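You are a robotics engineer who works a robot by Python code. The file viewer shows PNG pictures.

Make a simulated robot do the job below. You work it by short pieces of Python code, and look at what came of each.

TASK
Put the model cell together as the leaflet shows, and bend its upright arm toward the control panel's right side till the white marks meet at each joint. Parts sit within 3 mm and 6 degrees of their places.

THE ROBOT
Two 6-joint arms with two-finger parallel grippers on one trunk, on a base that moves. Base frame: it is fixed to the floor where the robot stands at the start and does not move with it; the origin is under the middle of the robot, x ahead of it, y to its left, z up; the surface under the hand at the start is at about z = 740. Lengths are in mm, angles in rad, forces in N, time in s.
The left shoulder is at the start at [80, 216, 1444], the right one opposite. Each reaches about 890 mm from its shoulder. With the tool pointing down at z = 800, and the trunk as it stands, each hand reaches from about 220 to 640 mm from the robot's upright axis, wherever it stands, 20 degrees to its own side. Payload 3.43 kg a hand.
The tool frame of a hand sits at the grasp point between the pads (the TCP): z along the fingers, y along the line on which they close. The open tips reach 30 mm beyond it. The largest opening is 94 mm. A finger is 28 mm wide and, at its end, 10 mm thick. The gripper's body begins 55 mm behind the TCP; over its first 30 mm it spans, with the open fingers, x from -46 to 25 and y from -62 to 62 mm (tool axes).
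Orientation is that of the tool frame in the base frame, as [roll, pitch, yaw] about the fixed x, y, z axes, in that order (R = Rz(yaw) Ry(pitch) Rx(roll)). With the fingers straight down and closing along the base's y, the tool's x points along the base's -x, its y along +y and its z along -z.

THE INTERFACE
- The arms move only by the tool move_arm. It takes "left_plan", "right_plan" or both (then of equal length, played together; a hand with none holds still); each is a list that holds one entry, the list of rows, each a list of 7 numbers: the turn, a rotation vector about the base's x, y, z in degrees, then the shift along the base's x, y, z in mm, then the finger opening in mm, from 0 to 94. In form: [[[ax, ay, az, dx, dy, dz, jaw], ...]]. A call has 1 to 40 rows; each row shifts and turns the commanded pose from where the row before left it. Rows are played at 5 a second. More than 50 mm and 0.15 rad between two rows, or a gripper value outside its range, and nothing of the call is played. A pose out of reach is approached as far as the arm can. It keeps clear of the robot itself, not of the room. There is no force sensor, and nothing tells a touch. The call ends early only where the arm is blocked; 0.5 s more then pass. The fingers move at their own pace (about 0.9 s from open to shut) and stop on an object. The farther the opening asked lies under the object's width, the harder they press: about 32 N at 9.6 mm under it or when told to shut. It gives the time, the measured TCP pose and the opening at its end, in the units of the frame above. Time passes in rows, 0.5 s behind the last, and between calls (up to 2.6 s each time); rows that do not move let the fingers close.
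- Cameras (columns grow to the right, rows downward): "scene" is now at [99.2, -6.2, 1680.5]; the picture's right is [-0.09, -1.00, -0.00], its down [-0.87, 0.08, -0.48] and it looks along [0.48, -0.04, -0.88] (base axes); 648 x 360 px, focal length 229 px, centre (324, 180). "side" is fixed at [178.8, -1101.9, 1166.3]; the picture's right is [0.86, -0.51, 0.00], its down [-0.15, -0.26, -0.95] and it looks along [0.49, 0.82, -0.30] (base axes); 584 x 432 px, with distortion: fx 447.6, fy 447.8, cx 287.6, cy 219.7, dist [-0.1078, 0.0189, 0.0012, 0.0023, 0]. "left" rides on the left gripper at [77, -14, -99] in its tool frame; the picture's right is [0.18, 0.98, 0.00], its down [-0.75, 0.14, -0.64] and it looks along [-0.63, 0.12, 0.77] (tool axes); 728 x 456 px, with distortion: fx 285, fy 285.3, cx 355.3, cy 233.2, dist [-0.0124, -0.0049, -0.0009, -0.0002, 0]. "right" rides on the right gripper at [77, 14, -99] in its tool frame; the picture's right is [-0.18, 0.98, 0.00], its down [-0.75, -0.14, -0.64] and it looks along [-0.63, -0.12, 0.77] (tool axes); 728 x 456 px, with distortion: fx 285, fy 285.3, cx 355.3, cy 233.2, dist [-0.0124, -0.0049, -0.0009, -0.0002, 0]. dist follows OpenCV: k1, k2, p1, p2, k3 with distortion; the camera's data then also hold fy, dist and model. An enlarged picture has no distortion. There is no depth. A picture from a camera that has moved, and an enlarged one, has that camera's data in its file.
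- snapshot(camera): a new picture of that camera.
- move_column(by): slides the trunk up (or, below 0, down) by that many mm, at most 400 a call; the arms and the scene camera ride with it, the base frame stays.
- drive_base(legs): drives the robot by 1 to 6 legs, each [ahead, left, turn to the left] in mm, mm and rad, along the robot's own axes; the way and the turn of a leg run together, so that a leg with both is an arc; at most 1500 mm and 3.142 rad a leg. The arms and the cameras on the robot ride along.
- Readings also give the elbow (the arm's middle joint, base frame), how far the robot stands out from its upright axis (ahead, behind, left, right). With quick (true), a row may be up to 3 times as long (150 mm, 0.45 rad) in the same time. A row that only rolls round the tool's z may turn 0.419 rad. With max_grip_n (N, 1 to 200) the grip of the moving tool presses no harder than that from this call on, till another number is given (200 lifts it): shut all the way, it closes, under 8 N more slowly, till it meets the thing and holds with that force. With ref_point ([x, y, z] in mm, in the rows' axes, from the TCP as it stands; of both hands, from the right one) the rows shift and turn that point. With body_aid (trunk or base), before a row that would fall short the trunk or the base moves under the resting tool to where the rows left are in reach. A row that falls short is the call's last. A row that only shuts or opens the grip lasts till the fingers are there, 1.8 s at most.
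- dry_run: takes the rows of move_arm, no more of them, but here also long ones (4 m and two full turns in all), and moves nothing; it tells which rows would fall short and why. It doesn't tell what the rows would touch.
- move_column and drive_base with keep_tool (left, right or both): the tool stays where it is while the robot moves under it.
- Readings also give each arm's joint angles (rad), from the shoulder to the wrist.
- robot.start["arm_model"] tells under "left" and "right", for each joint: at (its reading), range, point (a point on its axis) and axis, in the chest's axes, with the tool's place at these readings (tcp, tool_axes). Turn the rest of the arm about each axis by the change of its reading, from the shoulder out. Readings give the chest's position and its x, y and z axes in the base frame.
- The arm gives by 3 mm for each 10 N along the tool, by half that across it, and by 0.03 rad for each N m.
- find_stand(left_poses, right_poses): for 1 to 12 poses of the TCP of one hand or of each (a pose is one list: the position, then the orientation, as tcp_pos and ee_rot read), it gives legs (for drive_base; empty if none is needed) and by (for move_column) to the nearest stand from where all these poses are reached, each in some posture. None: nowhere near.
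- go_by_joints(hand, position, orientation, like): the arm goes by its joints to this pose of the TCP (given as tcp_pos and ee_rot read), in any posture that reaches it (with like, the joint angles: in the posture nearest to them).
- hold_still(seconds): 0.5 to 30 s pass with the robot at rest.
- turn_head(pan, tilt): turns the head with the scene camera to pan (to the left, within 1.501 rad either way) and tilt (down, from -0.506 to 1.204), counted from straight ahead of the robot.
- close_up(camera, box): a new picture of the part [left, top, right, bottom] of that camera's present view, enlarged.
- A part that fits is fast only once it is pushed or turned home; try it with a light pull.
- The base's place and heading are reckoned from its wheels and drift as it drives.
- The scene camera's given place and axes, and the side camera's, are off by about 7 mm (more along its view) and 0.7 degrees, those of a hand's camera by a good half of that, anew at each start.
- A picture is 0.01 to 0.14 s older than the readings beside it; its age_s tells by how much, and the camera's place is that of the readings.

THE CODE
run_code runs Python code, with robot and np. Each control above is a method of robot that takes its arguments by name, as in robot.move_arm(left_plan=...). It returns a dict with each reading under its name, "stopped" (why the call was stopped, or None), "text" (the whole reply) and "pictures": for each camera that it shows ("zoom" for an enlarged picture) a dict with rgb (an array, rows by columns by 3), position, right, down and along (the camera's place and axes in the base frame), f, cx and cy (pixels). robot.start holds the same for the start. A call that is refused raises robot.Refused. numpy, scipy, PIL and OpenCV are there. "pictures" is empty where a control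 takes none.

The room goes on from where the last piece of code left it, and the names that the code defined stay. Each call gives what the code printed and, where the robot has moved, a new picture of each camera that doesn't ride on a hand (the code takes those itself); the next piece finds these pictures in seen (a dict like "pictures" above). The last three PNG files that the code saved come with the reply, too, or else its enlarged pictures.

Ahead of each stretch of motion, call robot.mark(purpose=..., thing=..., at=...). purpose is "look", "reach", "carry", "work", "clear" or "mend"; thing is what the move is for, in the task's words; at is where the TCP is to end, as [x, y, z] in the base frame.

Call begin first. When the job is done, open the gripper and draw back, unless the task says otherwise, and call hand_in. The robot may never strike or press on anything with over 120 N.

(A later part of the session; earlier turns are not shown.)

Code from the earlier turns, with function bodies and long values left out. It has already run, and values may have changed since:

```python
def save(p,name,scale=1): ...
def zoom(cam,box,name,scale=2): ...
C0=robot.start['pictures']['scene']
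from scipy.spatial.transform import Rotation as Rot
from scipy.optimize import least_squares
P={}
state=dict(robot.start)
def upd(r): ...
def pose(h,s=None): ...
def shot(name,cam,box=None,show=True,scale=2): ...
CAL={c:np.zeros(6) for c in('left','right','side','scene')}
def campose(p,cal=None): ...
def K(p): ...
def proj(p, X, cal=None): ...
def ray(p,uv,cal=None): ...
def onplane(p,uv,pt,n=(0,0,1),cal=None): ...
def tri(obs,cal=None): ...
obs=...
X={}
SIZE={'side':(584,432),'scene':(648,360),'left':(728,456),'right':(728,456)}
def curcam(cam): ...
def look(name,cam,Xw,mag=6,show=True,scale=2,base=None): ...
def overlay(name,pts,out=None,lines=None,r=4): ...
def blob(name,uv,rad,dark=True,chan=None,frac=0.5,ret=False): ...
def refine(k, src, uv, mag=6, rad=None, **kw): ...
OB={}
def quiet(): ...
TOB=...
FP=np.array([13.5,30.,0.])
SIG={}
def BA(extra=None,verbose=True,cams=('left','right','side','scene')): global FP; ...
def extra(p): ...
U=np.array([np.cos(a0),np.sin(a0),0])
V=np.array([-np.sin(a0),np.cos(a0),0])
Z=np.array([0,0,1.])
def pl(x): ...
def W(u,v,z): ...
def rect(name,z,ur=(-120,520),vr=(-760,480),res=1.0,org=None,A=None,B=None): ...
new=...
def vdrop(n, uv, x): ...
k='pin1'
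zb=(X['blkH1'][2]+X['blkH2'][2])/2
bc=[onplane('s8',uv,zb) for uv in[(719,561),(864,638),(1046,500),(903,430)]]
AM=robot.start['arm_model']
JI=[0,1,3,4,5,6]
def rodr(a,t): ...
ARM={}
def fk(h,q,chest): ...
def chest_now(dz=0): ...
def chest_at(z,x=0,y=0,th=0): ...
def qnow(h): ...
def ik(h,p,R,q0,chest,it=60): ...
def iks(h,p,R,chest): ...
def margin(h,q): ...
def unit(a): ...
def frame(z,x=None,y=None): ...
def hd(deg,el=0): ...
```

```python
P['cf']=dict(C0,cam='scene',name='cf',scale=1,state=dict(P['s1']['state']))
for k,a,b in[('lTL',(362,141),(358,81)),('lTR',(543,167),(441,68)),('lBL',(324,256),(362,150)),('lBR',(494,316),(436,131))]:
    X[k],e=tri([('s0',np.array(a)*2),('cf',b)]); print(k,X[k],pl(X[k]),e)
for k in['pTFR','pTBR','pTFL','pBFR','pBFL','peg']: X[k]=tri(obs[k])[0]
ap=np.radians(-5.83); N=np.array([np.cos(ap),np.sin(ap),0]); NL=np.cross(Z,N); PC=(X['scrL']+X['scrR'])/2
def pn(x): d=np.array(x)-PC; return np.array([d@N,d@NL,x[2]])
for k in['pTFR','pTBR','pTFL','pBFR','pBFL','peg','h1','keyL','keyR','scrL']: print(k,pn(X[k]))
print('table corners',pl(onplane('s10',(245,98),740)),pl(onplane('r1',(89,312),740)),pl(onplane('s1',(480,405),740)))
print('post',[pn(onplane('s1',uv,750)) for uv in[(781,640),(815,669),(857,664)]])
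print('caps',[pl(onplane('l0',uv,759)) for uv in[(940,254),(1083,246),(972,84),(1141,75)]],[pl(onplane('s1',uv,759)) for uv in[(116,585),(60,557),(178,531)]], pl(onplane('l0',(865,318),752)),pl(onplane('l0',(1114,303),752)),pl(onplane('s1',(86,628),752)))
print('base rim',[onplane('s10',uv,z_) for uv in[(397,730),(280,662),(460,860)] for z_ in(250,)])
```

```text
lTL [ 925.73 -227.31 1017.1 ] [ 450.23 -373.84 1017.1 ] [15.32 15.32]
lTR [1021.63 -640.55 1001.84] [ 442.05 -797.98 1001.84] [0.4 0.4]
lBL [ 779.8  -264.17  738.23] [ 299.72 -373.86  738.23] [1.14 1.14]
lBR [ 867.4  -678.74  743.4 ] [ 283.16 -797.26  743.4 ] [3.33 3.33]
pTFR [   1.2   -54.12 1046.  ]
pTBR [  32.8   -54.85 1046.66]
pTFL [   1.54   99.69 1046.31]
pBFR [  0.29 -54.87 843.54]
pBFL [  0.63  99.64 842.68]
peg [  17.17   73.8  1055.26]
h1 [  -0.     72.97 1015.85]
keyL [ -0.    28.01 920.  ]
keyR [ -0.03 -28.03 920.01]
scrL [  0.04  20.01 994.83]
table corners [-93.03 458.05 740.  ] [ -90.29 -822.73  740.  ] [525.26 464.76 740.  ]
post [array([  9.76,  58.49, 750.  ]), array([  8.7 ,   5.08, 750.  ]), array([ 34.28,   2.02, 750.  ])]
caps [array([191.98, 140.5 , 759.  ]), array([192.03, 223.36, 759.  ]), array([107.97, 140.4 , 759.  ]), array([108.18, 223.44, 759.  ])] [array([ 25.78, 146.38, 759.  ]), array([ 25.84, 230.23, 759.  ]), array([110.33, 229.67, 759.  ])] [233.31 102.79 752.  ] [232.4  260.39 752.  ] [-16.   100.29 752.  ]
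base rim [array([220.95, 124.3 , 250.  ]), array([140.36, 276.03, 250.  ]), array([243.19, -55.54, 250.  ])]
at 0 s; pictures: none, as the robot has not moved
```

```python
RU=np.array([U,V,Z]).T; RN=np.array([N,NL,Z]).T
def boxd(Q,o,R,lo,hi):
    L=(Q-o)@R; lo=np.array(lo,float);hi=np.array(hi,float); d=np.abs(L-(lo+hi)/2)-(hi-lo)/2
    return np.linalg.norm(np.maximum(d,0),axis=1)+np.minimum(d.max(1),0)
def cyld(Q,a,b,r):
    L=np.linalg.norm(b-a); n=(b-a)/L; t=(Q-a)@n; rr=np.linalg.norm(Q-a-t[:,None]*n,axis=1)
    d=np.stack([rr-r,np.abs(t-L/2)-L/2],1); return np.linalg.norm(np.maximum(d,0),axis=1)+np.minimum(d.max(1),0)
O0=np.r_[X['sFL'][:2],0]; OP=np.r_[PC[:2],0]
MB=W(47.5,-46.5,0); MD=dict(zs=839.,L1=125.,L2=105.,L3=33.,yaw=14.17)
def model(m):  # m: base, shoulder, elbow, wrist (deg)
    d=hd(MD['yaw']+m[0]); l=np.cross(Z,d); S=MB+Z*MD['zs']
    dr=lambda a:d*np.sin(np.radians(a))+Z*np.cos(np.radians(a))
    e1,e2,e3=dr(m[1]),dr(m[1]+m[2]),dr(m[1]+m[2]+m[3])
    E=S+MD['L1']*e1; Wr=E+MD['L2']*e2; F=Wr+MD['L3']*e3-46.3*l
    return dict(d=d,l=l,S=S,E=E,W=Wr,F=F,e1=e1,e2=e2,e3=e3)
SC=dict(m=[0,0,0,0],on=set())
def scene_prims(sc=None):
    sc=sc or SC; g=model(sc['m']); l=g['l']; on=sc['on']
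    pr={'table':lambda Q:boxd(Q,O0,RU,(-92,-823,700),(525,462,740)),
    'plate':lambda Q:boxd(Q,O0,RU,(-12,-338,740),(323,12,750)),
    'btray':lambda Q:boxd(Q,O0,RU,(-21.5,-557,740),(218,-398,752)),
    'ctray':lambda Q:boxd(Q,O0,RU,(-16,102,740),(233,261,752)),
    'ptray':lambda Q:boxd(Q,O0,RU,(-11,-657,740),(29,-577,752)),
    'panel':lambda Q:boxd(Q,OP,RN,(0,-55,843),(33,100,1046)),
    'post':lambda Q:boxd(Q,OP,RN,(8,2,750),(35,44,843)),
    'leaf':lambda Q:boxd(Q,W(290,0,740),np.array([hd(14.17,60),V,np.cross(hd(14.17,60),V)]).T,(0,-799,-4),(306,-373,2)),
    'wall':lambda Q:540-(Q-O0)@U,
    'mbase':lambda Q:cyld(Q,MB+750*Z,MB+815*Z,35),
    'msh':lambda Q:cyld(Q,g['S']+(28+9*('capS' in on))*l,g['S']-(76+9*('capS' in on))*l,28),
    'mup':lambda Q:cyld(Q,g['S']-54*l,g['E']-54*l,19),
    'mel':lambda Q:cyld(Q,g['E']+(11+9*('capE' in on))*l,g['E']-(76+9*('capE' in on))*l,24),
    'mfo':lambda Q:cyld(Q,g['E']-11*l,g['W']-11*l,16),
    'mwr':lambda Q:cyld(Q,g['W']+(9+9*('capW' in on))*l,g['W']-(62+9*('capW' in on))*l,20),
    'mfl':lambda Q:cyld(Q,g['W']-46.3*l,g['F'],15),
    'mpeg':lambda Q:cyld(Q,g['F'],g['F']+10*g['e3'],4.5)}
    pr['screen']=(lambda Q:boxd(Q,OP,RN,(-9.5,-41.5,966),(0,41.5,1024))) if 'screen' in on else (lambda Q:boxd(Q,O0,RU,(139.6,-519,752),(197,-436,761.5)))
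    pr['keypad']=(lambda Q:boxd(Q,OP,RN,(-9.5,-41.5,892),(0,41.5,948))) if 'keypad' in on else (lambda Q:boxd(Q,O0,RU,(55.5,-519,752),(111,-436,761.5)))
    for k,hh,r_,L in[('bred','h1',13.3,20),('bsil','h2',14,17),('bgrn','h3',10,15),('bblk','h4',10,15)]:
        pr[k]=(lambda Q,hh=hh,r_=r_,L=L:cyld(Q,X[hh],X[hh]-L*N,r_)) if k in on else (lambda Q,k=k,r_=r_,L=L:cyld(Q,np.r_[X[k][:2],752],np.r_[X[k][:2],752+L],r_))
    for k in('pin1','pin2'):
        if k not in on: pr[k]=lambda Q,k=k:cyld(Q,np.r_[X[k][:2],752],np.r_[X[k][:2],778.5],6)
    if 'block' in on: pr['block']=lambda Q:boxd(Q,g['F'],np.array([g['e3'],l,np.cross(g['e3'],l)]).T,(0,-24,-13),(30,24,13))
    else: pr['block']=lambda Q:boxd(Q,O0,RU,(-13,-753,740),(35,-727,770))
    pr['beacon']=lambda Q:cyld(Q,np.r_[X['peg'][:2],1046],np.r_[X['peg'][:2],1080 if 'beacon' in on else 1057],11 if 'beacon' in on else 4.5)
    for k,(u,v,r_) in CAPS.items():
        if k not in on: pr[k]=lambda Q,u=u,v=v,r_=r_:cyld(Q,W(u,v,752),W(u,v,762),r_)
    return pr
CAPS={'S1':(192,140.5,28),'S2':(192,223.4,28),'E1':(108,140.5,24),'E2':(108,223.4,24),'W1':(24,140.5,20),'W2':(24,223.4,20)}
def bpts(lo,hi,st=7):
    g=np.stack(np.meshgrid(*[np.linspace(a,b,max(2,int(np.ceil((b-a)/st))+1)) for a,b in zip(lo,hi)],indexing='ij'),-1).reshape(-1,3)
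    return g[((np.abs(g-lo)<1e-6)|(np.abs(g-hi)<1e-6)).any(1)]
BODY=np.vstack([bpts((-26,-62,-85),(26,62,-55),10),bpts((-46,-30,-112),(-26,30,-62),10),bpts((-28,-50,-114),(28,50,-85),10)])
def hand_pts(h,gap):
    f=np.vstack([bpts((-14,gap/2,2),(14,gap/2+10,30),4),bpts((-14,gap/2,-42),(14,gap/2+16,2)),bpts((-16,gap/2,-68),(16,gap/2+20,-42))])
    s=1 if h=='right' else -1
    return {'fing':(np.vstack([f,f*[1,-1,1]]),0),'body':(BODY,0),'cam':(np.array([[86,15*s,-109.]]),22),'brk':(np.array([[65,10*s,-122],[45,6*s,-130.]]),12),
            'flange':(np.array([[0,0,z_] for z_ in(-125,-145,-165,-185.)]),36),'wrist':(np.array([[0,0,-205.]]),42)}
def clear(h,p,R,gap,q=None,chest=None,skip=(),sc=None,held=None,n=3):
    pr=scene_prims(sc); parts={k:(p+v@R.T,r) for k,(v,r) in hand_pts(h,gap).items()}
    if held is not None: parts['held']=(p+held@R.T,0)
    if q is not None:
        _,_,pts,_=fk(h,q,chest); t=np.linspace(0,1,9)[:,None]
        parts['fore']=(pts[3]+(pts[4]-pts[3])*t*.88,48); parts['elbow']=(pts[2]+(pts[3]-pts[2])*t,55); parts['upper']=(pts[1]+(pts[2]-pts[1])*t,65)
    names=list(parts); Q=np.vstack([parts[k][0] for k in names]); rr=np.concatenate([np.full(len(parts[k][0]),parts[k][1]) for k in names]); idx=np.concatenate([[i]*len(parts[k][0]) for i,k in enumerate(names)])
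    out=[]
    for k,f in pr.items():
        if k in skip: continue
        d=f(Q)-rr
        for i,nm in enumerate(names):
            if (nm,k) in skip: continue
            out.append((round(float(d[idx==i].min()),1),nm,k))
    return sorted(out)[:n]
def test(nm,h,p,R,gap,chest,skip=(),sc=None):
    s=iks(h,p,R,chest)
    if not s: print(nm,'NO IK')
    for q in s: print(nm,np.round(q,2),'m',round(margin(h,q).min(),2),clear(h,p,R,gap,q,chest,skip,sc))
Rv=frame(-Z,x=-U); Rh=frame(N,x=-Z)
for zc in(1200,1150):
    ch=chest_at(zc); print('chest',zc)
    test('pick scr','right',W(168.4,-477.5,783.5),Rv,94,ch,('screen','btray'))
    test('pick key','right',W(83,-477.5,783.5),Rv,94,ch,('keypad','btray'))
    test('put scr','right',PC-31.5*N,Rh,83,ch,(('fing','panel'),))
    test('put scr pre','right',PC-61.5*N,Rh,83,ch,(('fing','panel'),))
    test('put key','right',np.r_[PC[:2],920]-31.5*N,Rh,83,ch,(('fing','panel'),))
    test('put key pre','right',np.r_[PC[:2],920]-61.5*N,Rh,83,ch,(('fing','panel'),))
```

```text
chest 1200
pick scr [ 0.29  0.89  0.75  0.   -1.64 -0.54] m 0.36 [(13.5, 'fing', 'table'), (43.7, 'fing', 'keypad'), (82.6, 'fing', 'plate')]
pick key [ 0.37  0.62  1.27  0.   -1.88 -0.62] m 0.12 [(13.5, 'fing', 'table'), (43.0, 'fing', 'screen'), (43.1, 'fing', 'bred')]
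put scr [-0.17  0.19  1.96 -0.47 -0.63  0.39] m 0.61 [(18.7, 'fore', 'mel'), (23.5, 'wrist', 'mel'), (30.4, 'fore', 'mup')]
put scr [-0.17  0.19  1.96  2.67  0.63 -2.75] m 0.19 [(18.7, 'fore', 'mel'), (23.5, 'wrist', 'mel'), (30.4, 'fore', 'mup')]
put scr pre [-0.19  0.12  2.05 -0.49 -0.66  0.4 ] m 0.51 [(22.9, 'wrist', 'mel'), (25.2, 'fore', 'mel'), (28.1, 'flange', 'mel')]
put scr pre [-0.19  0.12  2.05  2.65  0.66 -2.75] m 0.21 [(22.9, 'wrist', 'mel'), (25.2, 'fore', 'mel'), (28.1, 'flange', 'mel')]
put key [-0.17  0.12  1.8  -0.68 -0.44  0.63] m 0.76 [(26.9, 'wrist', 'mel'), (28.1, 'wrist', 'mup'), (29.7, 'fore', 'mup')]
put key [-0.17  0.12  1.8   2.47  0.44 -2.51] m 0.4 [(26.9, 'wrist', 'mel'), (28.1, 'wrist', 'mup'), (29.7, 'fore', 'mup')]
put key pre [-0.19  0.05  1.89 -0.69 -0.47  0.64] m 0.67 [(27.5, 'wrist', 'mel'), (30.8, 'wrist', 'mup'), (32.0, 'flange', 'mel')]
put key pre [-0.19  0.05  1.89  2.45  0.47 -2.5 ] m 0.42 [(27.5, 'wrist', 'mel'), (30.8, 'wrist', 'mup'), (32.0, 'flange', 'mel')]
chest 1150
pick scr [ 0.29  0.9   0.89  0.   -1.79 -0.54] m 0.21 [(13.5, 'fing', 'table'), (43.7, 'fing', 'keypad'), (82.6, 'fing', 'plate')]
pick key NO IK
put scr [-0.17  0.27  2.04 -0.39 -0.77  0.29] m 0.53 [(17.7, 'fore', 'mel'), (23.5, 'wrist', 'mel'), (28.8, 'fore', 'mup')]
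put scr [-0.17  0.27  2.04  2.75  0.77 -2.85] m 0.11 [(17.7, 'fore', 'mel'), (23.5, 'wrist', 'mel'), (28.8, 'fore', 'mup')]
put scr pre [-0.19  0.2   2.13 -0.41 -0.81  0.29] m 0.43 [(22.9, 'wrist', 'mel'), (23.1, 'fore', 'mel'), (28.1, 'flange', 'mel')]
put scr pre [-0.19  0.2   2.13  2.73  0.81 -2.85] m 0.13 [(22.9, 'wrist', 'mel'), (23.1, 'fore', 'mel'), (28.1, 'flange', 'mel')]
put key [-0.17  0.16  1.91 -0.52 -0.57  0.45] m 0.65 [(26.9, 'wrist', 'mel'), (28.1, 'wrist', 'mup'), (29.0, 'fore', 'mup')]
put key [-0.17  0.16  1.91  2.62  0.57 -2.69] m 0.24 [(26.9, 'wrist', 'mel'), (28.1, 'wrist', 'mup'), (29.0, 'fore', 'mup')]
put key pre [-0.19  0.09  2.01 -0.54 -0.59  0.46] m 0.56 [(27.5, 'wrist', 'mel'), (30.8, 'wrist', 'mup'), (32.0, 'flange', 'mel')]
put key pre [-0.19  0.09  2.01  2.6   0.59 -2.68] m 0.26 [(27.5, 'wrist', 'mel'), (30.8, 'wrist', 'mup'), (32.0, 'flange', 'mel')]
at 0 s; pictures: none, as the robot has not moved
```

```python
from scipy.spatial.transform import Slerp
CMD={h:[*pose(h),94.] for h in('left','right')}
for h in CMD: CMD[h][1]=frame(-Z,x=np.array([-1.,0,0]))
def dense(wps,blend=25):
    # wps: list of (p,R,gap); polyline with rounded corners -> dense samples
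    n=40; ps=[];qs=[];gs=[]
    for a,b in zip(wps[:-1],wps[1:]):
        ang=Rot.from_matrix(b[1]@a[1].T).as_rotvec(); L=max(np.linalg.norm(b[0]-a[0]),np.linalg.norm(ang)*320,1e-3); m=max(2,int(L/1.0))
        t=np.arange(m)/m
        ps.append(a[0]+t[:,None]*(b[0]-a[0])); qs.append((Rot.from_rotvec(t[:,None]*ang)*Rot.from_matrix(a[1])).as_quat()); gs.append(a[2]+t*(b[2]-a[2]))
    ps=np.vstack(ps+[wps[-1][0]]); qs=np.vstack(qs+[Rot.from_matrix(wps[-1][1]).as_quat()]); gs=np.concatenate(gs+[[wps[-1][2]]])
    for i in range(1,len(qs)):
        if qs[i]@qs[i-1]<0: qs[i]*=-1
    A=np.c_[ps,qs,gs]
    if blend and len(wps)>2:
        cs=np.vstack([np.zeros(8),np.cumsum(A,0)]); i=np.arange(len(A)); w=np.minimum(blend,np.minimum(i,len(A)-1-i)//2)
        A=(cs[i+w+1]-cs[i-w])/(2*w+1)[:,None]
    return A
def timed(A,v=42,n=None,v0=None,v1=None,acc=14):
    L=len(A)-1; v0=v0 or acc*.6; v1=v1 or acc*.4
    s=np.arange(L+1.); vel=np.minimum(v,np.minimum(np.sqrt(v0**2+2*acc*s),np.sqrt(v1**2+2*acc*(L-s))))
    T=np.r_[0,np.cumsum(2/(vel[1:]+vel[:-1]))]; n=n or max(1,int(np.ceil(T[-1])))
    si=np.interp(np.arange(1,n+1)/n*T[-1],T,s); B=np.stack([np.interp(si,s,A[:,j]) for j in range(8)],1)
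    return [(b[:3],Rot.from_quat(b[3:7]).as_matrix(),b[7]) for b in B]
def path(h,wps,blend=25,start=None,**kw):
    return timed(dense([tuple(start or CMD[h])]+[(np.array(p,float),R,float(g)) for p,R,g in wps],blend),**kw)
def rows(h,ps):
    p0,R0_,_=CMD[h]; out=[]
    for p,R,g in ps:
        out.append([*np.degrees(Rot.from_matrix(R@R0_.T).as_rotvec()),*(p-p0),float(np.clip(g,0,94))]); p0,R0_=p,R
    return [[float(x) for x in r] for r in out]
def check(h,ps,chest=None,q=None,skip=(),sc=None,held=None,every=False,gap=None):
    chest=chest or chest_now(); q=qnow(h) if q is None else q; worst={}; mm=9; dqm=0; em=0
    for i,(p,R,g) in enumerate(ps):
        q2,e=ik(h,p,R,q,chest); dqm=max(dqm,np.abs(q2-q).max()); q=q2; mm=min(mm,margin(h,q).min()); em=max(em,e)
        c=clear(h,p,R,gap or g,q,chest,skip,sc,held,n=4)
        if every: print(i,p,np.round(q,2),round(e,1),c[:2])
        for d,a,b in c:
            if d<worst.get((a,b),(1e9,))[0]: worst[(a,b)]=(d,i)
    print(h,len(ps),'rows; ik err',round(em,1),'margin',round(mm,2),'max dq',round(dqm,2),'q end',np.round(q,2),sorted([(v[0],v[1],k) for k,v in worst.items()])[:4])
    return q
def err(h):
    p,R=pose(h); return p-CMD[h][0],np.degrees(Rot.from_matrix(R@CMD[h][1].T).as_rotvec())
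def rep(r=None):
    for h in('left','right'):
        e=err(h); print(h,np.array(state[h+'_tcp_pos']),'err',e[0],e[1],'gap',state[h+'_finger_gap'],'q',qnow(h))
    print('chest',state['chest position'],'t',state['time_s'],'stopped',state['stopped'])
def go(left=None,right=None,**kw):
    pl_={h:list(p) for h,p in(('left',left),('right',right)) if p is not None}; n=max(len(p) for p in pl_.values())
    for p in pl_.values(): p+=[p[-1]]*(n-len(p))
    for i in range(0,n,40):
        r=upd(robot.move_arm(**{h+'_plan':[rows(h,p[i:i+40])] for h,p in pl_.items()},**kw))
        for h,p in pl_.items(): CMD[h]=list(p[i:i+40][-1])
        if r['stopped']: print('STOPPED',r['text']); break
    rep(); return r
def dry(left=None,right=None):
    r=robot.dry_run(**{h+'_plan':[rows(h,p)] for h,p in(('left',left),('right',right)) if p is not None}); print(r['text'])
DZ=-203
Rl=frame(-V,x=Z)
pL=path('left',[(W(110,50,1090),Rot.from_rotvec(.3*Rot.from_matrix(Rl@CMD['left'][1].T).as_rotvec()).as_matrix()@CMD['left'][1],94),(W(47.5,60,1069-DZ),Rl,94)],blend=60)
pR=path('right',[(W(168.4,-477.5,783.5+55-DZ),Rv,94)],n=len(pL))
ql=check('left',pL); qr=check('right',pR)
for dz in(-100,DZ):
    print(clear('left',pL[-1][0]+dz*Z,Rl,94,ql,chest_now(dz)),clear('right',pR[-1][0]+dz*Z,Rv,94,qr,chest_now(dz)))
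dry(pL,pR)
```

```text
left 20 rows; ik err 52.6 margin 0.0 max dq 0.14 q end [ 0.26  0.04  2.28  1.58 -1.58  2.32] [(30.0, 0, ('body', 'mwr')), (36.6, 0, ('body', 'mfo')), (37.4, 0, ('fing', 'mel')), (37.6, 4, ('fing', 'mwr'))]
right 20 rows; ik err 0.0 margin 0.02 max dq 0.07 q end [ 0.29  0.89  0.8  -0.   -1.69 -0.54] [(105.5, 19, ('fing', 'panel')), (113.8, 19, ('body', 'panel')), (171.6, 19, ('flange', 'panel')), (198.4, 0, ('fing', 'bred'))]
[(105.2, 'fing', 'mwr'), (121.9, 'fing', 'mfo'), (129.2, 'fing', 'mfl')] [(101.0, 'fing', 'panel'), (101.9, 'body', 'panel'), (134.3, 'flange', 'panel')]
[(72.7, 'fing', 'mwr'), (83.3, 'fing', 'mfo'), (102.2, 'fing', 'mel')] [(47.3, 'fing', 'screen'), (56.5, 'fing', 'btray'), (64.2, 'fing', 'keypad')]
left hand would fall short: row 2, 3, 4, 5, 6, 7, 8, 9, 10, 11, 12, 13, 14, 15, 16, 17, 18, 19, 20 (row 2: joint 5 at its end (1 is at the shoulder); short by 8.0 mm and 0.052 rad; another posture of the arm reaches the last pose; with body_aid the robot looks for a place from which the rows are in reach)
at 0 s; pictures: scene, side
```

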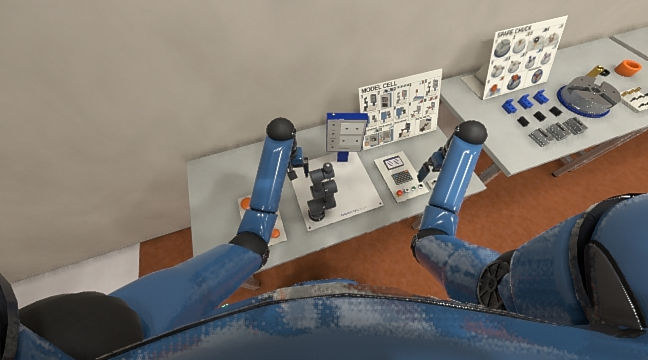

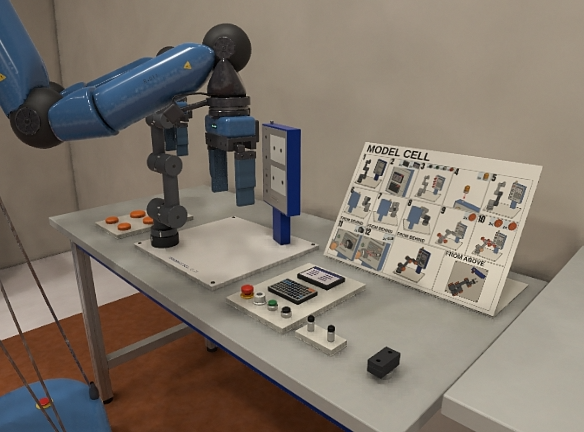

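```python
def jpath(h,qs,gaps=None,chest=None,end=None,tail=(),blend=25,**kw):
    # through joint space from the present posture; model offset fades out so that the end pose is exact
    chest=chest or chest_now(); q0=ik(h,CMD[h][0],CMD[h][1],qnow(h),chest)[0]; qs=[q0]+list(qs); gaps=gaps or [CMD[h][2]]*(len(qs)-1); gaps=[CMD[h][2]]+list(gaps); w=[]
    for i in range(1,len(qs)):
        m=max(2,int(np.abs(qs[i]-qs[i-1]).max()/.1))
        for t in np.arange(1,m+1)/m:
            p,R,_,_=fk(h,qs[i-1]+t*(qs[i]-qs[i-1]),chest); w.append((p,R,gaps[i-1]+t*(gaps[i]-gaps[i-1])))
    return path(h,w+list(tail),blend=blend,**kw)
Rl=frame(hd(8,-62),x=-Z); pl_park=W(170,190,1080)
ql,e=ik('left',pl_park,Rl,qnow('left'),chest_now()); print(ql,e)
pR=path('right',[(W(168.4,-477.5,783.5+55-DZ),Rv,94)],v=30)
pL=jpath('left',[ql],n=len(pR))
ql=check('left',pL); qr=check('right',pR)
print(clear('left',pL[-1][0]+DZ*Z,Rl,94,ql,chest_now(DZ)))
r=robot.dry_run(left_plan=[rows('left',pL)],right_plan=[rows('right',pR)]); print(r['text'])
if 'short' not in r['text'] or 'no row' in r['text'].lower():
    robot.mark(purpose='reach',thing='screen',at=W(168.4,-477.5,783.5).tolist())
    go(pL,pR)
```

```text
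[ 0.06  0.1   2.16 -0.04 -1.78  0.06] 0.0027272025378124454
left 9 rows; ik err 0.0 margin 0.06 max dq 0.09 q end [ 0.06  0.1   2.16 -0.04 -1.78  0.06] [(31.9, 0, ('body', 'mwr')), (40.0, 0, ('fing', 'mwr')), (41.0, 0, ('body', 'mfo')), (43.2, 0, ('fing', 'mel'))]
right 9 rows; ik err 0.0 margin 0.02 max dq 0.15 q end [ 0.29  0.89  0.8  -0.   -1.69 -0.54] [(105.5, 8, ('fing', 'panel')), (113.8, 8, ('body', 'panel')), (171.6, 8, ('flange', 'panel')), (199.9, 0, ('fing', 'bred'))]
[(81.9, 'fing', 'S1'), (81.9, 'fing', 'S2'), (88.7, 'fing', 'E1')]
every row is in reach
left [ 516.5  250.7 1081.7] err [ 0.5  -0.08  1.7 ] [ 0.1  -0.12 -0.07] gap 93.7 q [ 0.06  0.1   2.16 -0.04 -1.78  0.06]
right [ 677.6 -396.6 1042.3] err [-0.25  0.2   0.8 ] [0.06 0.37 0.13] gap 94.0 q [ 0.29  0.89  0.8  -0.   -1.7  -0.55]
chest [-0.3, -0.2, 1443.3] t 2.3 stopped None
at 2 s; pictures: scene, side
```

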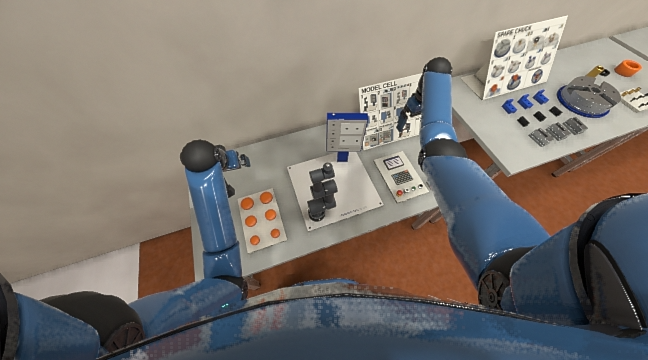

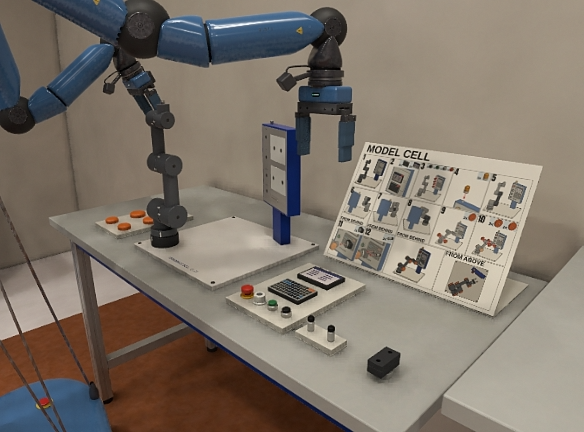

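```python
shot('l3','left'); shot('r3','right'); shot('c4','scene',[180,110,400,260])
```

```text
at 2 s; pictures: l3.png, r3.png, c4.png
```

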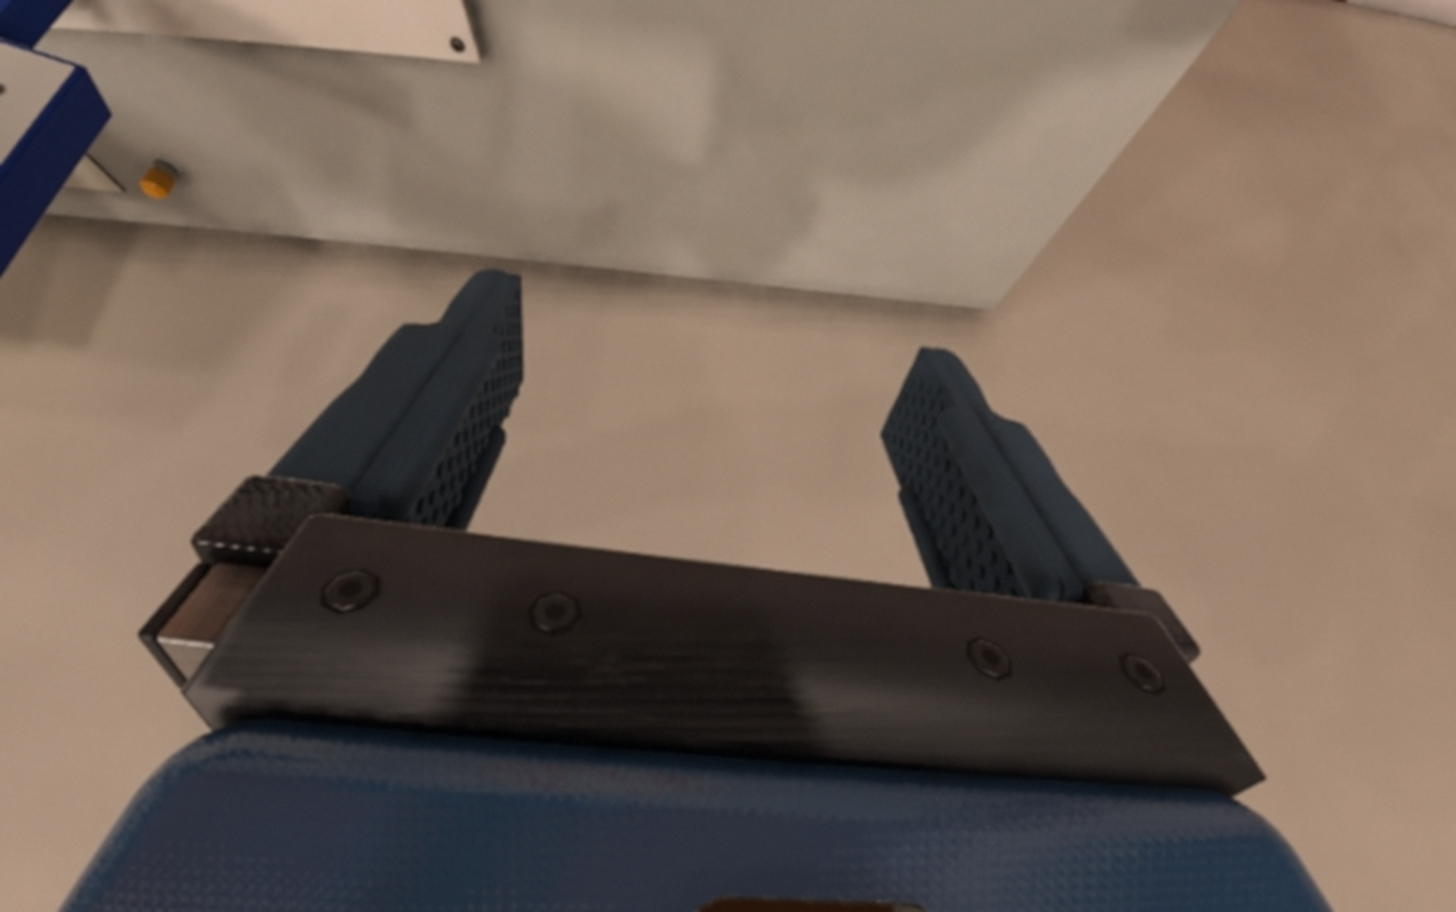

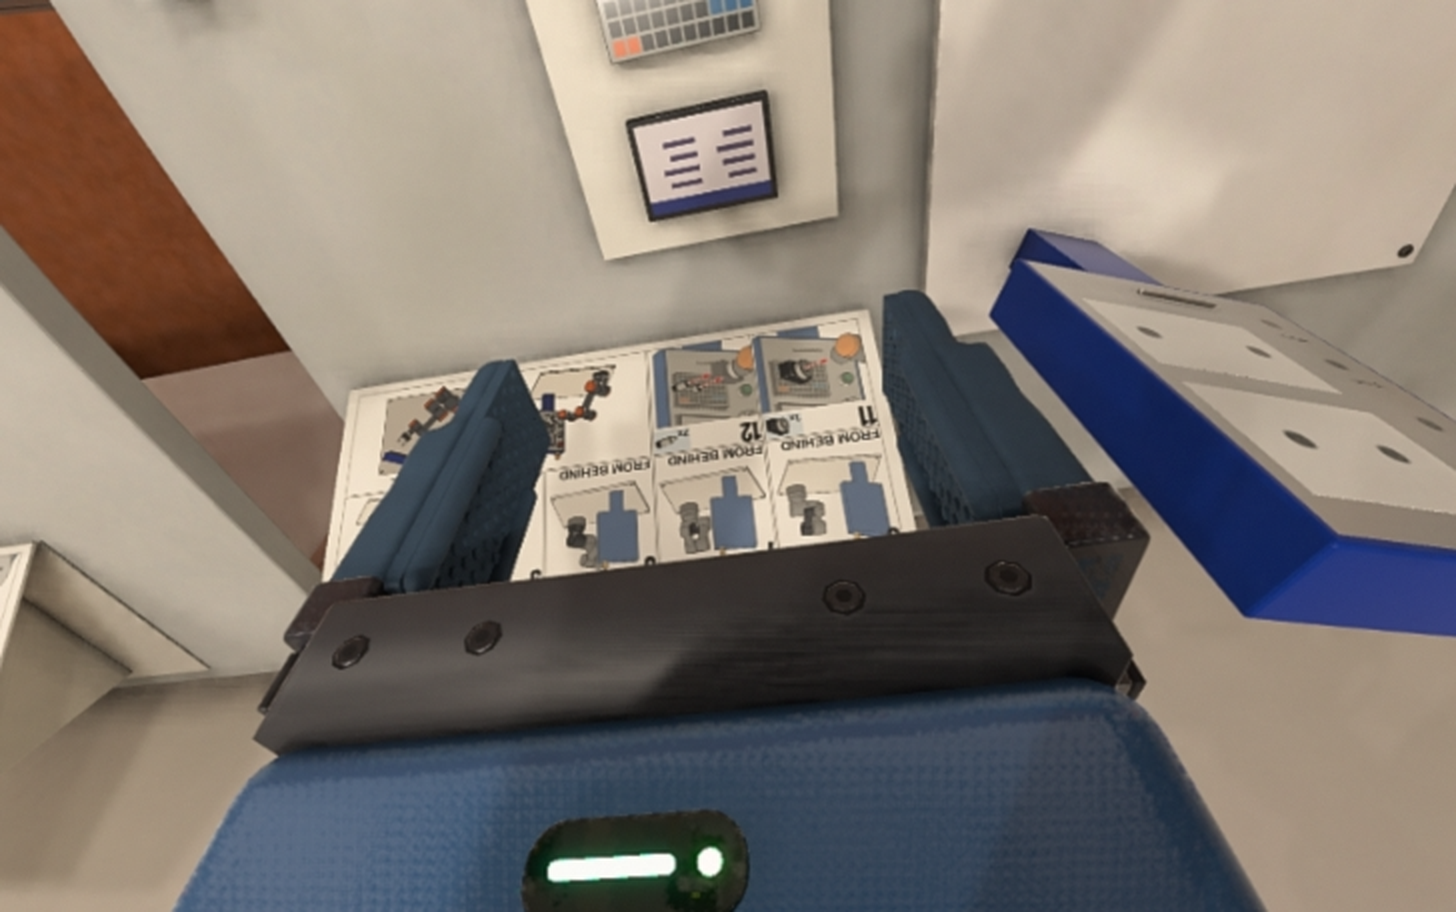

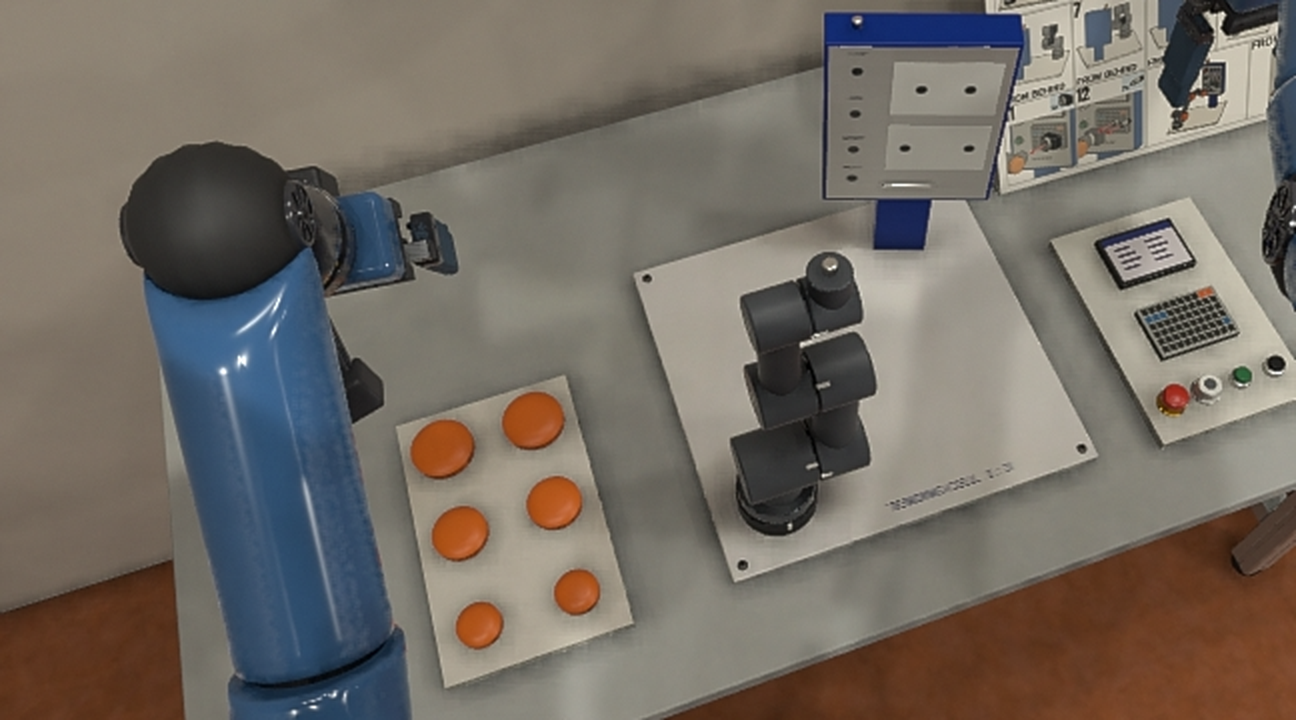

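```python
shot('l4','left',[10,50,131,126])
print(pl(onplane('l3',(165,170),740)),onplane('l3',(165,170),740))
def auto(k,cam,tag,mag=6,radmm=8.5,**kw):
    nm=f'{tag}_{k}'; b=curcam(cam); u,v=proj(b,X[k]); W_,H_=SIZE[cam]
    if not(8<u<W_-8 and 8<v<H_-8): print(k,'out of view'); return
    look(nm,cam,X[k],mag,show=False,base=b); p=P[nm]; u=proj(p,X[k]); c,R=campose(p); dep=(X[k]-c)@R[:,2]
    try: bb,ax=blob(nm,u,radmm*p['f']*2/dep*max(1,np.linalg.norm(X[k]-c)/dep),ret=True,**kw)
    except Exception as e: print(k,'fail'); return
    print(nm,'off mm',(bb-u)/2/p['f']*dep,'dia',ax/2/p['f']*dep); return (nm,tuple(bb))
def addobs(keys,cam,tag,**kw):
    for k in keys:
        o=auto(k,cam,tag,**kw)
        if o: OB.setdefault(k,[]).append(o)
addobs(['sBL'],'left','l3'); addobs(['scrL','scrR','keyL','keyR'],'right','r3'); addobs(['sBL'],'scene','c4')
OB['sBL'].append(('r3',tuple(blob('r3',(1405,250),20))))
shot('r4','right',[280,10,420,135])
```

```text
[ 452.71 -317.67  740.  ] [ 914.39 -172.24  740.  ]
l3_sBL off mm [-0.07 -0.77] dia [ 8.16 12.3 ]
r3_scrL off mm [-1.06 -1.25] dia [ 2.79 12.81]
r3_scrR off mm [-1.2  -1.05] dia [ 3.02 11.86]
r3_keyL off mm [-1.26 -1.27] dia [ 2.3  11.06]
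r3_keyR off mm [-1.2  -0.99] dia [ 2.59 10.45]
c4_sBL off mm [-0.06  0.24] dia [8.02 9.33]
at 2 s; pictures: l4.png, r4.png
```

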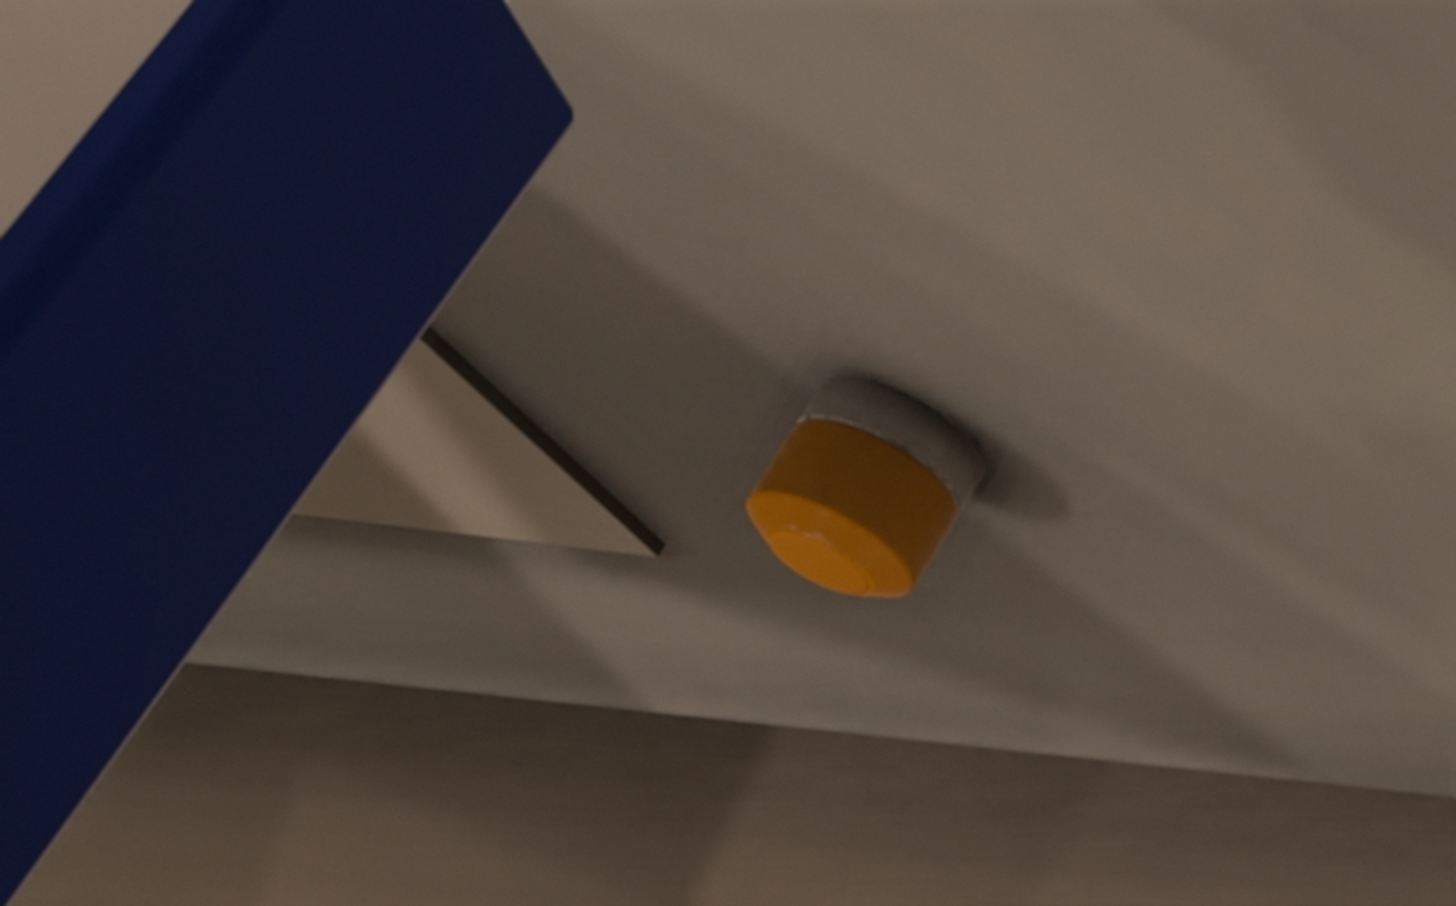

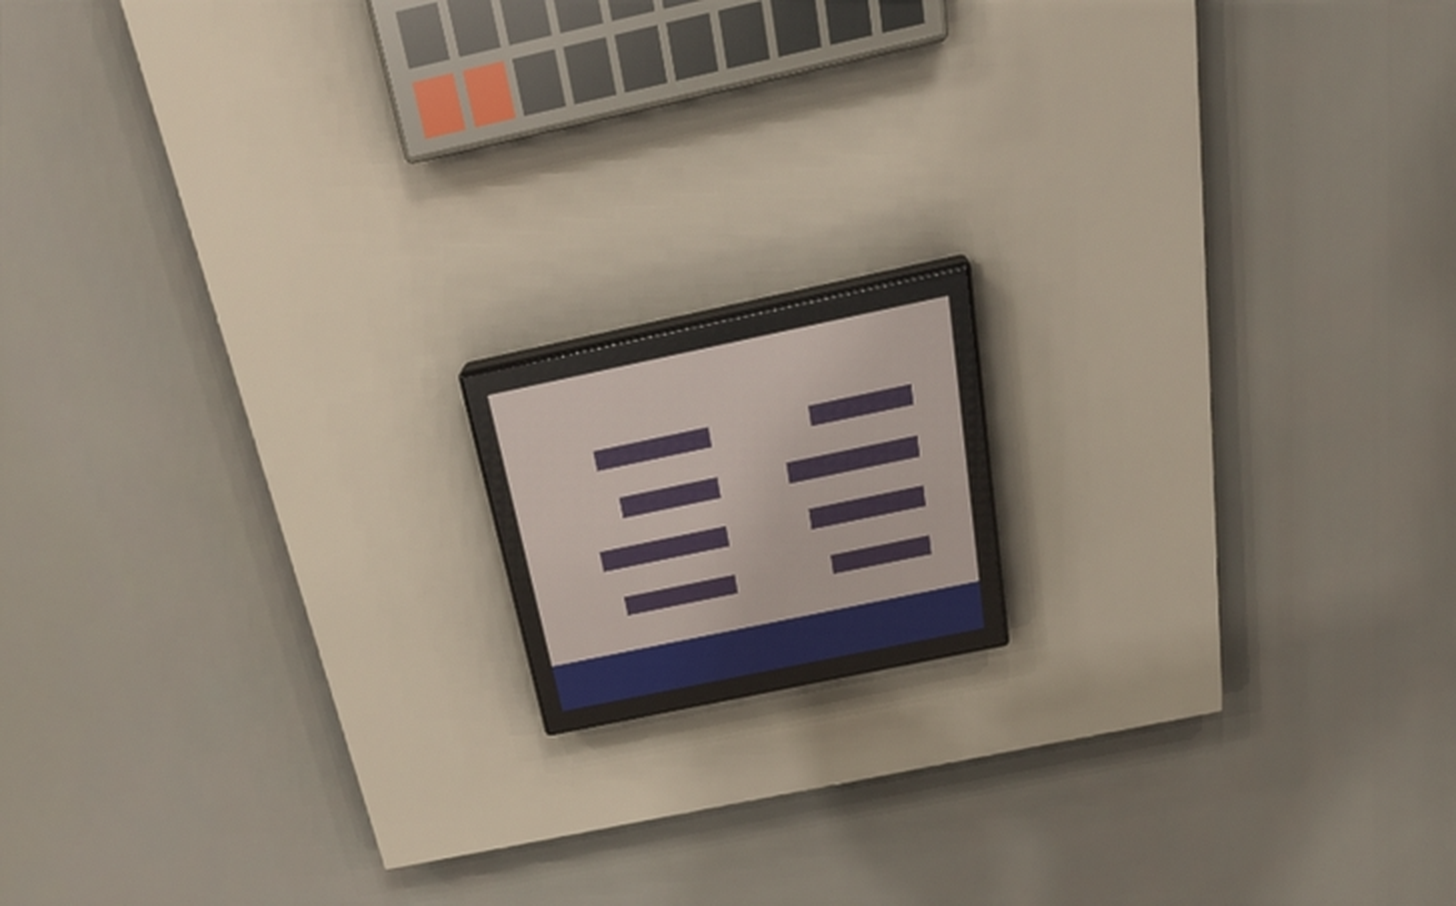

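```python
for k,uv in{'nFL':(970,265),'nFR':(459,377),'nBR':(548,736),'nBL':(1009,644),'kBR':(408,163),'kBL':(947,38)}.items(): OB[k].append(('r4',uv))
for n in('r1','r3','r4','l0','l3'):
    p=P[n]; t,R=pose(p['cam'],p['state']); print(n,(p['position']-t)@R,np.round(np.array([p['right'],p['down'],p['along']])@R,4).ravel().tolist())
BA(extra); quiet()
```

```text
r1 [  76.59   15.39 -100.31] [-0.1845, 0.9828, -0.0015, -0.7536, -0.1424, -0.6418, -0.6309, -0.1173, 0.7669]
r3 [ 76.29  14.6  -98.01] [-0.1845, 0.9829, 0.0013, -0.7541, -0.1407, -0.6415, -0.6304, -0.1193, 0.767]
r4 [ 76.29  14.6  -98.01] [-0.1845, 0.9829, 0.0013, -0.7541, -0.1407, -0.6415, -0.6304, -0.1193, 0.767]
l0 [  75.61  -15.6  -100.51] [0.1814, 0.9834, 0.0015, -0.7552, 0.1402, -0.6403, -0.6299, 0.1151, 0.7681]
l3 [ 77.36 -15.84 -98.99] [0.1826, 0.9833, 0.0032, -0.7553, 0.1423, -0.6399, -0.6295, 0.1144, 0.7685]
  scrL l0_scrR [-0.21 -0.53]
  scrL r3_scrL [0.11 0.46]
  keyL r3_keyL [0.16 0.42]
  sBL r1 [-0.02 -0.7 ]
  sBL l3_sBL [-0.45  0.23]
  sBL r3 [0.26 1.22]
  kBR r2 [-0.17  0.42]
  nBL s7 [-0.59  0.23]
  tip r2 1 1 [-0.43 -0.23]
  tip r2 -1 1 [-0.3  -1.17]
  tip l2 -1 -1 [0.03 0.4 ]
  tip s2 1 1 [ 0.44 -0.14]
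left [ 0.38 -0.1   9.52] [-0.46 -0.24 -0.  ] sd [0.42 0.41 0.63] [0.12 0.12 0.07]
right [ 0.86  0.28 -2.64] [-0.29  0.13  0.15] sd [0.29 0.39 0.63] [0.07 0.06 0.05]
side [0.51 2.97 6.28] [-0.35 -0.01  0.26] sd [1.01 1.05 1.22] [0.07 0.07 0.07]
scene [ 2.5  -3.53  3.78] [0.46 0.13 0.6 ] sd [2.18 2.88 1.24] [0.16 0.12 0.08]
FP [13.58 30.06  0.39] cost 33.89524960881937
scrL [ 703.93 -156.06  994.56] [0.37 0.42 0.61]
scrR [ 699.5  -195.84  994.57] [0.38 0.42 0.61]
keyL [ 704.63 -148.17  919.91] [0.39 0.44 0.64]
keyR [ 698.74 -203.71  919.93] [0.36 0.4  0.64]
h1 [ 709.57 -103.39 1015.57] [0.43 0.45 0.69]
h2 [ 709.58 -103.4   964.52] [0.43 0.46 0.67]
h3 [ 709.56 -103.38  917.89] [0.43 0.46 0.69]
h4 [ 709.57 -103.38  876.9 ] [0.44 0.45 0.72]
sFL [399.4   24.54 751.31] [0.62 0.69 0.8 ]
sFR [ 477.99 -291.1   751.35] [0.47 0.4  0.78]
sBL [700.98  99.33 751.18] [0.69 0.56 0.83]
kFL [ 558.64 -384.44  760.94] [0.64 0.6  0.9 ]
kFR [ 578.09 -464.9   760.75] [0.64 0.57 0.87]
kBR [ 632.34 -451.75  760.7 ] [0.54 0.49 0.81]
kBL [ 612.15 -371.25  761.09] [0.53 0.47 0.82]
nFL [ 640.12 -364.38  760.9 ] [0.55 0.48 0.83]
nFR [ 660.38 -445.    761.46] [0.56 0.48 0.82]
nBR [ 715.67 -430.91  760.53] [0.62 0.5  0.86]
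nBL [ 695.45 -350.64  760.78] [0.62 0.5  0.88]
trFR [ 512.76 -520.5   751.06] [0.57 0.58 0.85]
bsil [ 522.99 -417.57  768.77] [0.57 0.57 0.87]
ptFR [ 546.86 -614.85  750.95] [0.61 0.63 0.86]
at 2 s; pictures: q.png
```

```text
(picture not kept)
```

```python
for n in('c0','c4'): print(n,P[n]['position'],np.round(np.r_[P[n]['right'],P[n]['along']],4).tolist())
for n in('r1','r3','l0','l3'):
    p=P[n]; h=p['cam']; s=p['state']; f=fk(h,np.array(s[h+'_joint angles'])[JI],chest_at(1443.3)); print(n,'fk',f[0],'read',s[h+'_tcp_pos'],'cam in fk tool',(p['position']-f[0])@f[1])
def orth(R): u,_,vt=np.linalg.svd(R); return u@vt
Rm=np.array([[-0.1832,0.9831,0],[-0.7545,-0.1406,-0.6411],[-0.6302,-0.1174,0.7675]]).T
MNT={'right':(np.array([76.8,14.4,-99.]),orth(Rm)),'left':(np.array([76.8,-14.4,-99.]),orth(Rm*np.array([[-1,1,1],[1,-1,-1],[-1,1,1]])))}
print(MNT['left'][1].T)
NU={}
def rid(p): return (p['cam'],)+tuple(np.round(p['position'],1))
def campose(p,cal=None):
    cal=cal or CAL; d=cal[p['cam']]
    if 'R0' not in p: p['R0']=orth(np.array([p['right'],p['down'],p['along']],float).T); p['rid']=rid(p)
    R=p['R0']; c=np.array(p['position'],float); nu=cal.get(p['rid'])
    if nu is not None: c=c+nu[:3]; R=Rot.from_rotvec(nu[3:]).as_matrix()@R
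    return c+R@d[:3], R@Rot.from_rotvec(d[3:]).as_matrix()
def toolpose(p,cal=None):
    cal=cal or CAL; c,R=campose(p,cal); d=cal[p['cam']]; R=R@Rot.from_rotvec(d[3:]).as_matrix().T; c=c-R@d[:3]
    t,Rm_=MNT[p['cam']]; Rt=R@Rm_.T; return c-Rt@t,Rt
from scipy.sparse import lil_matrix
def BA(extra=None,rep_=.45,show=(),cams=('left','right','side','scene')):
    global FP
    keys=[k for k in OB if len(OB[k])>=2]
    for k in keys:
        for n,_ in OB[k]: campose(P[n])
    rids=sorted({P[n]['rid'] for k in keys for n,_ in OB[k] if P[n]['cam']!='side'}); blocks=list(cams)+rids
    x0=np.r_[np.concatenate([CAL.get(c,np.zeros(6)) for c in blocks]),FP,np.concatenate([X[k] if k in X else tri(OB[k])[0] for k in keys])]; nc=6*len(blocks)
    byp={}
    for i,k in enumerate(keys):
        for n,uv in OB[k]: byp.setdefault(n,[]).append((i,uv))
    def unpack(x):
        cal=dict(CAL); cal.update({c:x[6*i:6*i+6] for i,c in enumerate(blocks)})
        return cal,x[nc:nc+3],x[nc+3:].reshape(-1,3)
    def res(x,rp=False):
        cal,fp,pts=unpack(x); r=[]
        for c in blocks:
            s=[5,5,8,.008,.008,.008] if c in('side','scene') else [2.5,2.5,5,.005,.005,.005] if c in('left','right') else [.6,.6,.6,.0015,.0015,.0015]
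            r.append(cal[c]/s)
        r.append((fp-[13.5,30,0.3])/[.5,.3,.4])
        for n,l in byp.items():
            p=P[n]; c,R=campose(p,cal); Q=pts[[i for i,_ in l]]; dist=np.linalg.norm(Q-c,axis=1); dep=(Q-c)@R[:,2]
            e=(proj(p,Q,cal)-[uv for _,uv in l])/p['scale']/p['f']*(dep*dep/dist)[:,None]
            sg=np.array([SIG.get(keys[i],.2) for i,_ in l])*(1 if p['f']>700 else 2.5); r.append((e/sg[:,None]).ravel())
            if rp:
                for (i,_),ee in zip(l,e):
                    if np.abs(ee).max()>rp: print(' ',keys[i],n,ee)
        for n,uv,h,sx,sy in TOB:
            p=P[n]; t,Rt=toolpose(p,cal) if p['cam']==h else pose(h,p['state']); g=p['state'][h+'_finger_gap']
            Wp=t+Rt@np.array([sx*fp[0],sy*(g/2+fp[2]),fp[1]]); c,R=campose(p,cal); dep=(Wp-c)@R[:,2]
            e=(proj(p,Wp,cal)-uv)/p['scale']/p['f']*dep; r.append(e/(.3 if p['cam']==h else 1))
            if rp and np.abs(e).max()>rp: print('  tip',n,sx,sy,e)
        if extra: r.append(extra(dict(zip(keys,pts))))
        return np.concatenate(r)
    s=least_squares(res,x0,x_scale='jac',loss='soft_l1',f_scale=2,max_nfev=15)
    cal,FP,pts=unpack(s.x); CAL.update(cal); X.update(dict(zip(keys,pts))); res(s.x,rep_)
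    for c in blocks[:4]+[b for b in blocks[4:] if b[0]!='scene'][-6:]: print(c if isinstance(c,str) else c[0],cal[c][:3],np.degrees(cal[c][3:]))
    print('FP',FP,'cost',s.cost)
    for k in show: print(k,X[k])
BA(extra,show=['scrL','scrR','keyL','keyR','h1','sFL','sFR','sBL','nFL','nBR'])
```

```text
c0 [  99.2   -6.2 1680.5] [-0.0877, -0.9962, -0.0001, 0.4788, -0.0421, -0.8769]
c4 [  99.2   -5.9 1680.5] [-0.0877, -0.9961, 0.0001, 0.4788, -0.0423, -0.8769]
r1 fk [ 468.11 -433.4  1000.26] read [468.7, -433.4, 999.1] cam in fk tool [ 75.98  15.37 -99.17]
r3 fk [ 676.84 -397.52 1041.58] read [677.6, -396.6, 1042.3] cam in fk tool [ 75.32  15.17 -98.76]
l0 fk [526.98  67.96 999.86] read [527.0, 69.0, 998.6] cam in fk tool [ 75.55 -14.67 -99.26]
l3 fk [ 516.16  250.27 1081.33] read [516.5, 250.7, 1081.7] cam in fk tool [ 76.87 -15.91 -99.03]
[[ 0.18  0.98  0.  ]
 [-0.75  0.14 -0.64]
 [-0.63  0.12  0.77]]
  kFR r2 [-0.03  0.61]
  kBR r2 [-0.07  0.55]
  kBL r2 [-0.    0.49]
  nBR r2 [-0.08  0.48]
  nBL r2 [0.15 0.56]
  trFR r2 [-0.04  0.49]
  tip r2 -1 1 [-0.  -0.7]
left [-2.54  2.38  8.83] [-0.13  0.25  0.02]
right [ 1.75  0.9  -2.97] [-0.3   0.18 -0.  ]
side [2.69 2.72 8.34] [-0.33 -0.17  0.16]
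scene [ 1.69 -3.74  3.94] [0.42 0.13 0.41]
left [0.04 0.03 0.02] [ 0.   -0.01  0.01]
left [-0.05 -0.   -0.25] [0.03 0.02 0.  ]
right [-0.15 -0.2   0.04] [-0.03 -0.01  0.04]
right [0.02 0.21 0.2 ] [ 0.06 -0.01 -0.06]
FP [13.51 30.01  0.39] cost 14.166613432190733
scrL [ 703.77 -154.28  994.78]
scrR [ 699.66 -193.97  994.8 ]
keyL [ 704.54 -146.35  920.02]
keyR [ 698.85 -201.91  920.04]
h1 [ 709.23 -101.66 1015.74]
sFL [398.87  24.92 751.75]
sFR [ 478.22 -290.46  751.74]
sBL [699.93 100.05 751.75]
nFL [ 640.46 -363.19  761.4 ]
nBR [ 716.1  -429.71  761.4 ]
at 2 s; pictures: none, as the robot has not moved
```

```python
def resync():
    global O0,OP,PC,N,NL,RN,U,V,RU
    d=X['sBL']-X['sFL']; e=X['sFL']-X['sFR']; a=(np.arctan2(d[1],d[0])+np.arctan2(e[1],e[0])-np.pi/2)/2
    U=hd(np.degrees(a)); V=np.cross(Z,U); RU=np.array([U,V,Z]).T; O0=np.r_[X['sFL'][:2],0]
    PC=(X['scrL']+X['scrR'])/2; d=X['h1']-X['keyR']; NL=unit(d*[1,1,0]); N=np.cross(NL,Z); RN=np.array([N,NL,Z]).T; OP=np.r_[PC[:2],0]
    print('table yaw',np.degrees(a),'panel yaw',np.degrees(np.arctan2(N[1],N[0])))
resync()
def column(dz,**kw):
    z0=state['chest position'][2]; r=upd(robot.move_column(by=dz,**kw)); d=state['chest position'][2]-z0
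    for h in CMD:
        if kw.get('keep_tool') not in(h,'both'): CMD[h][0]=CMD[h][0]+Z*d
    rep(); return r
r=column(DZ)
shot('r5','right')
```

```text
table yaw 14.067777360974297 panel yaw -5.912919822188081
left [517.1 250.7 879.5] err [ 1.1  -0.08 -0.3 ] [ 0.1  -0.12 -0.07] gap 93.7 q [ 0.06  0.1   2.16 -0.04 -1.77  0.06]
right [ 677.7 -397.1  839.9] err [-0.15 -0.3  -1.4 ] [ 0.02  0.3  -0.04] gap 94.0 q [ 0.29  0.9   0.79  0.   -1.69 -0.54]
chest [-0.0, -0.8, 1243.1] t 5.2 stopped None
at 5 s; pictures: scene, side, r5.png
```

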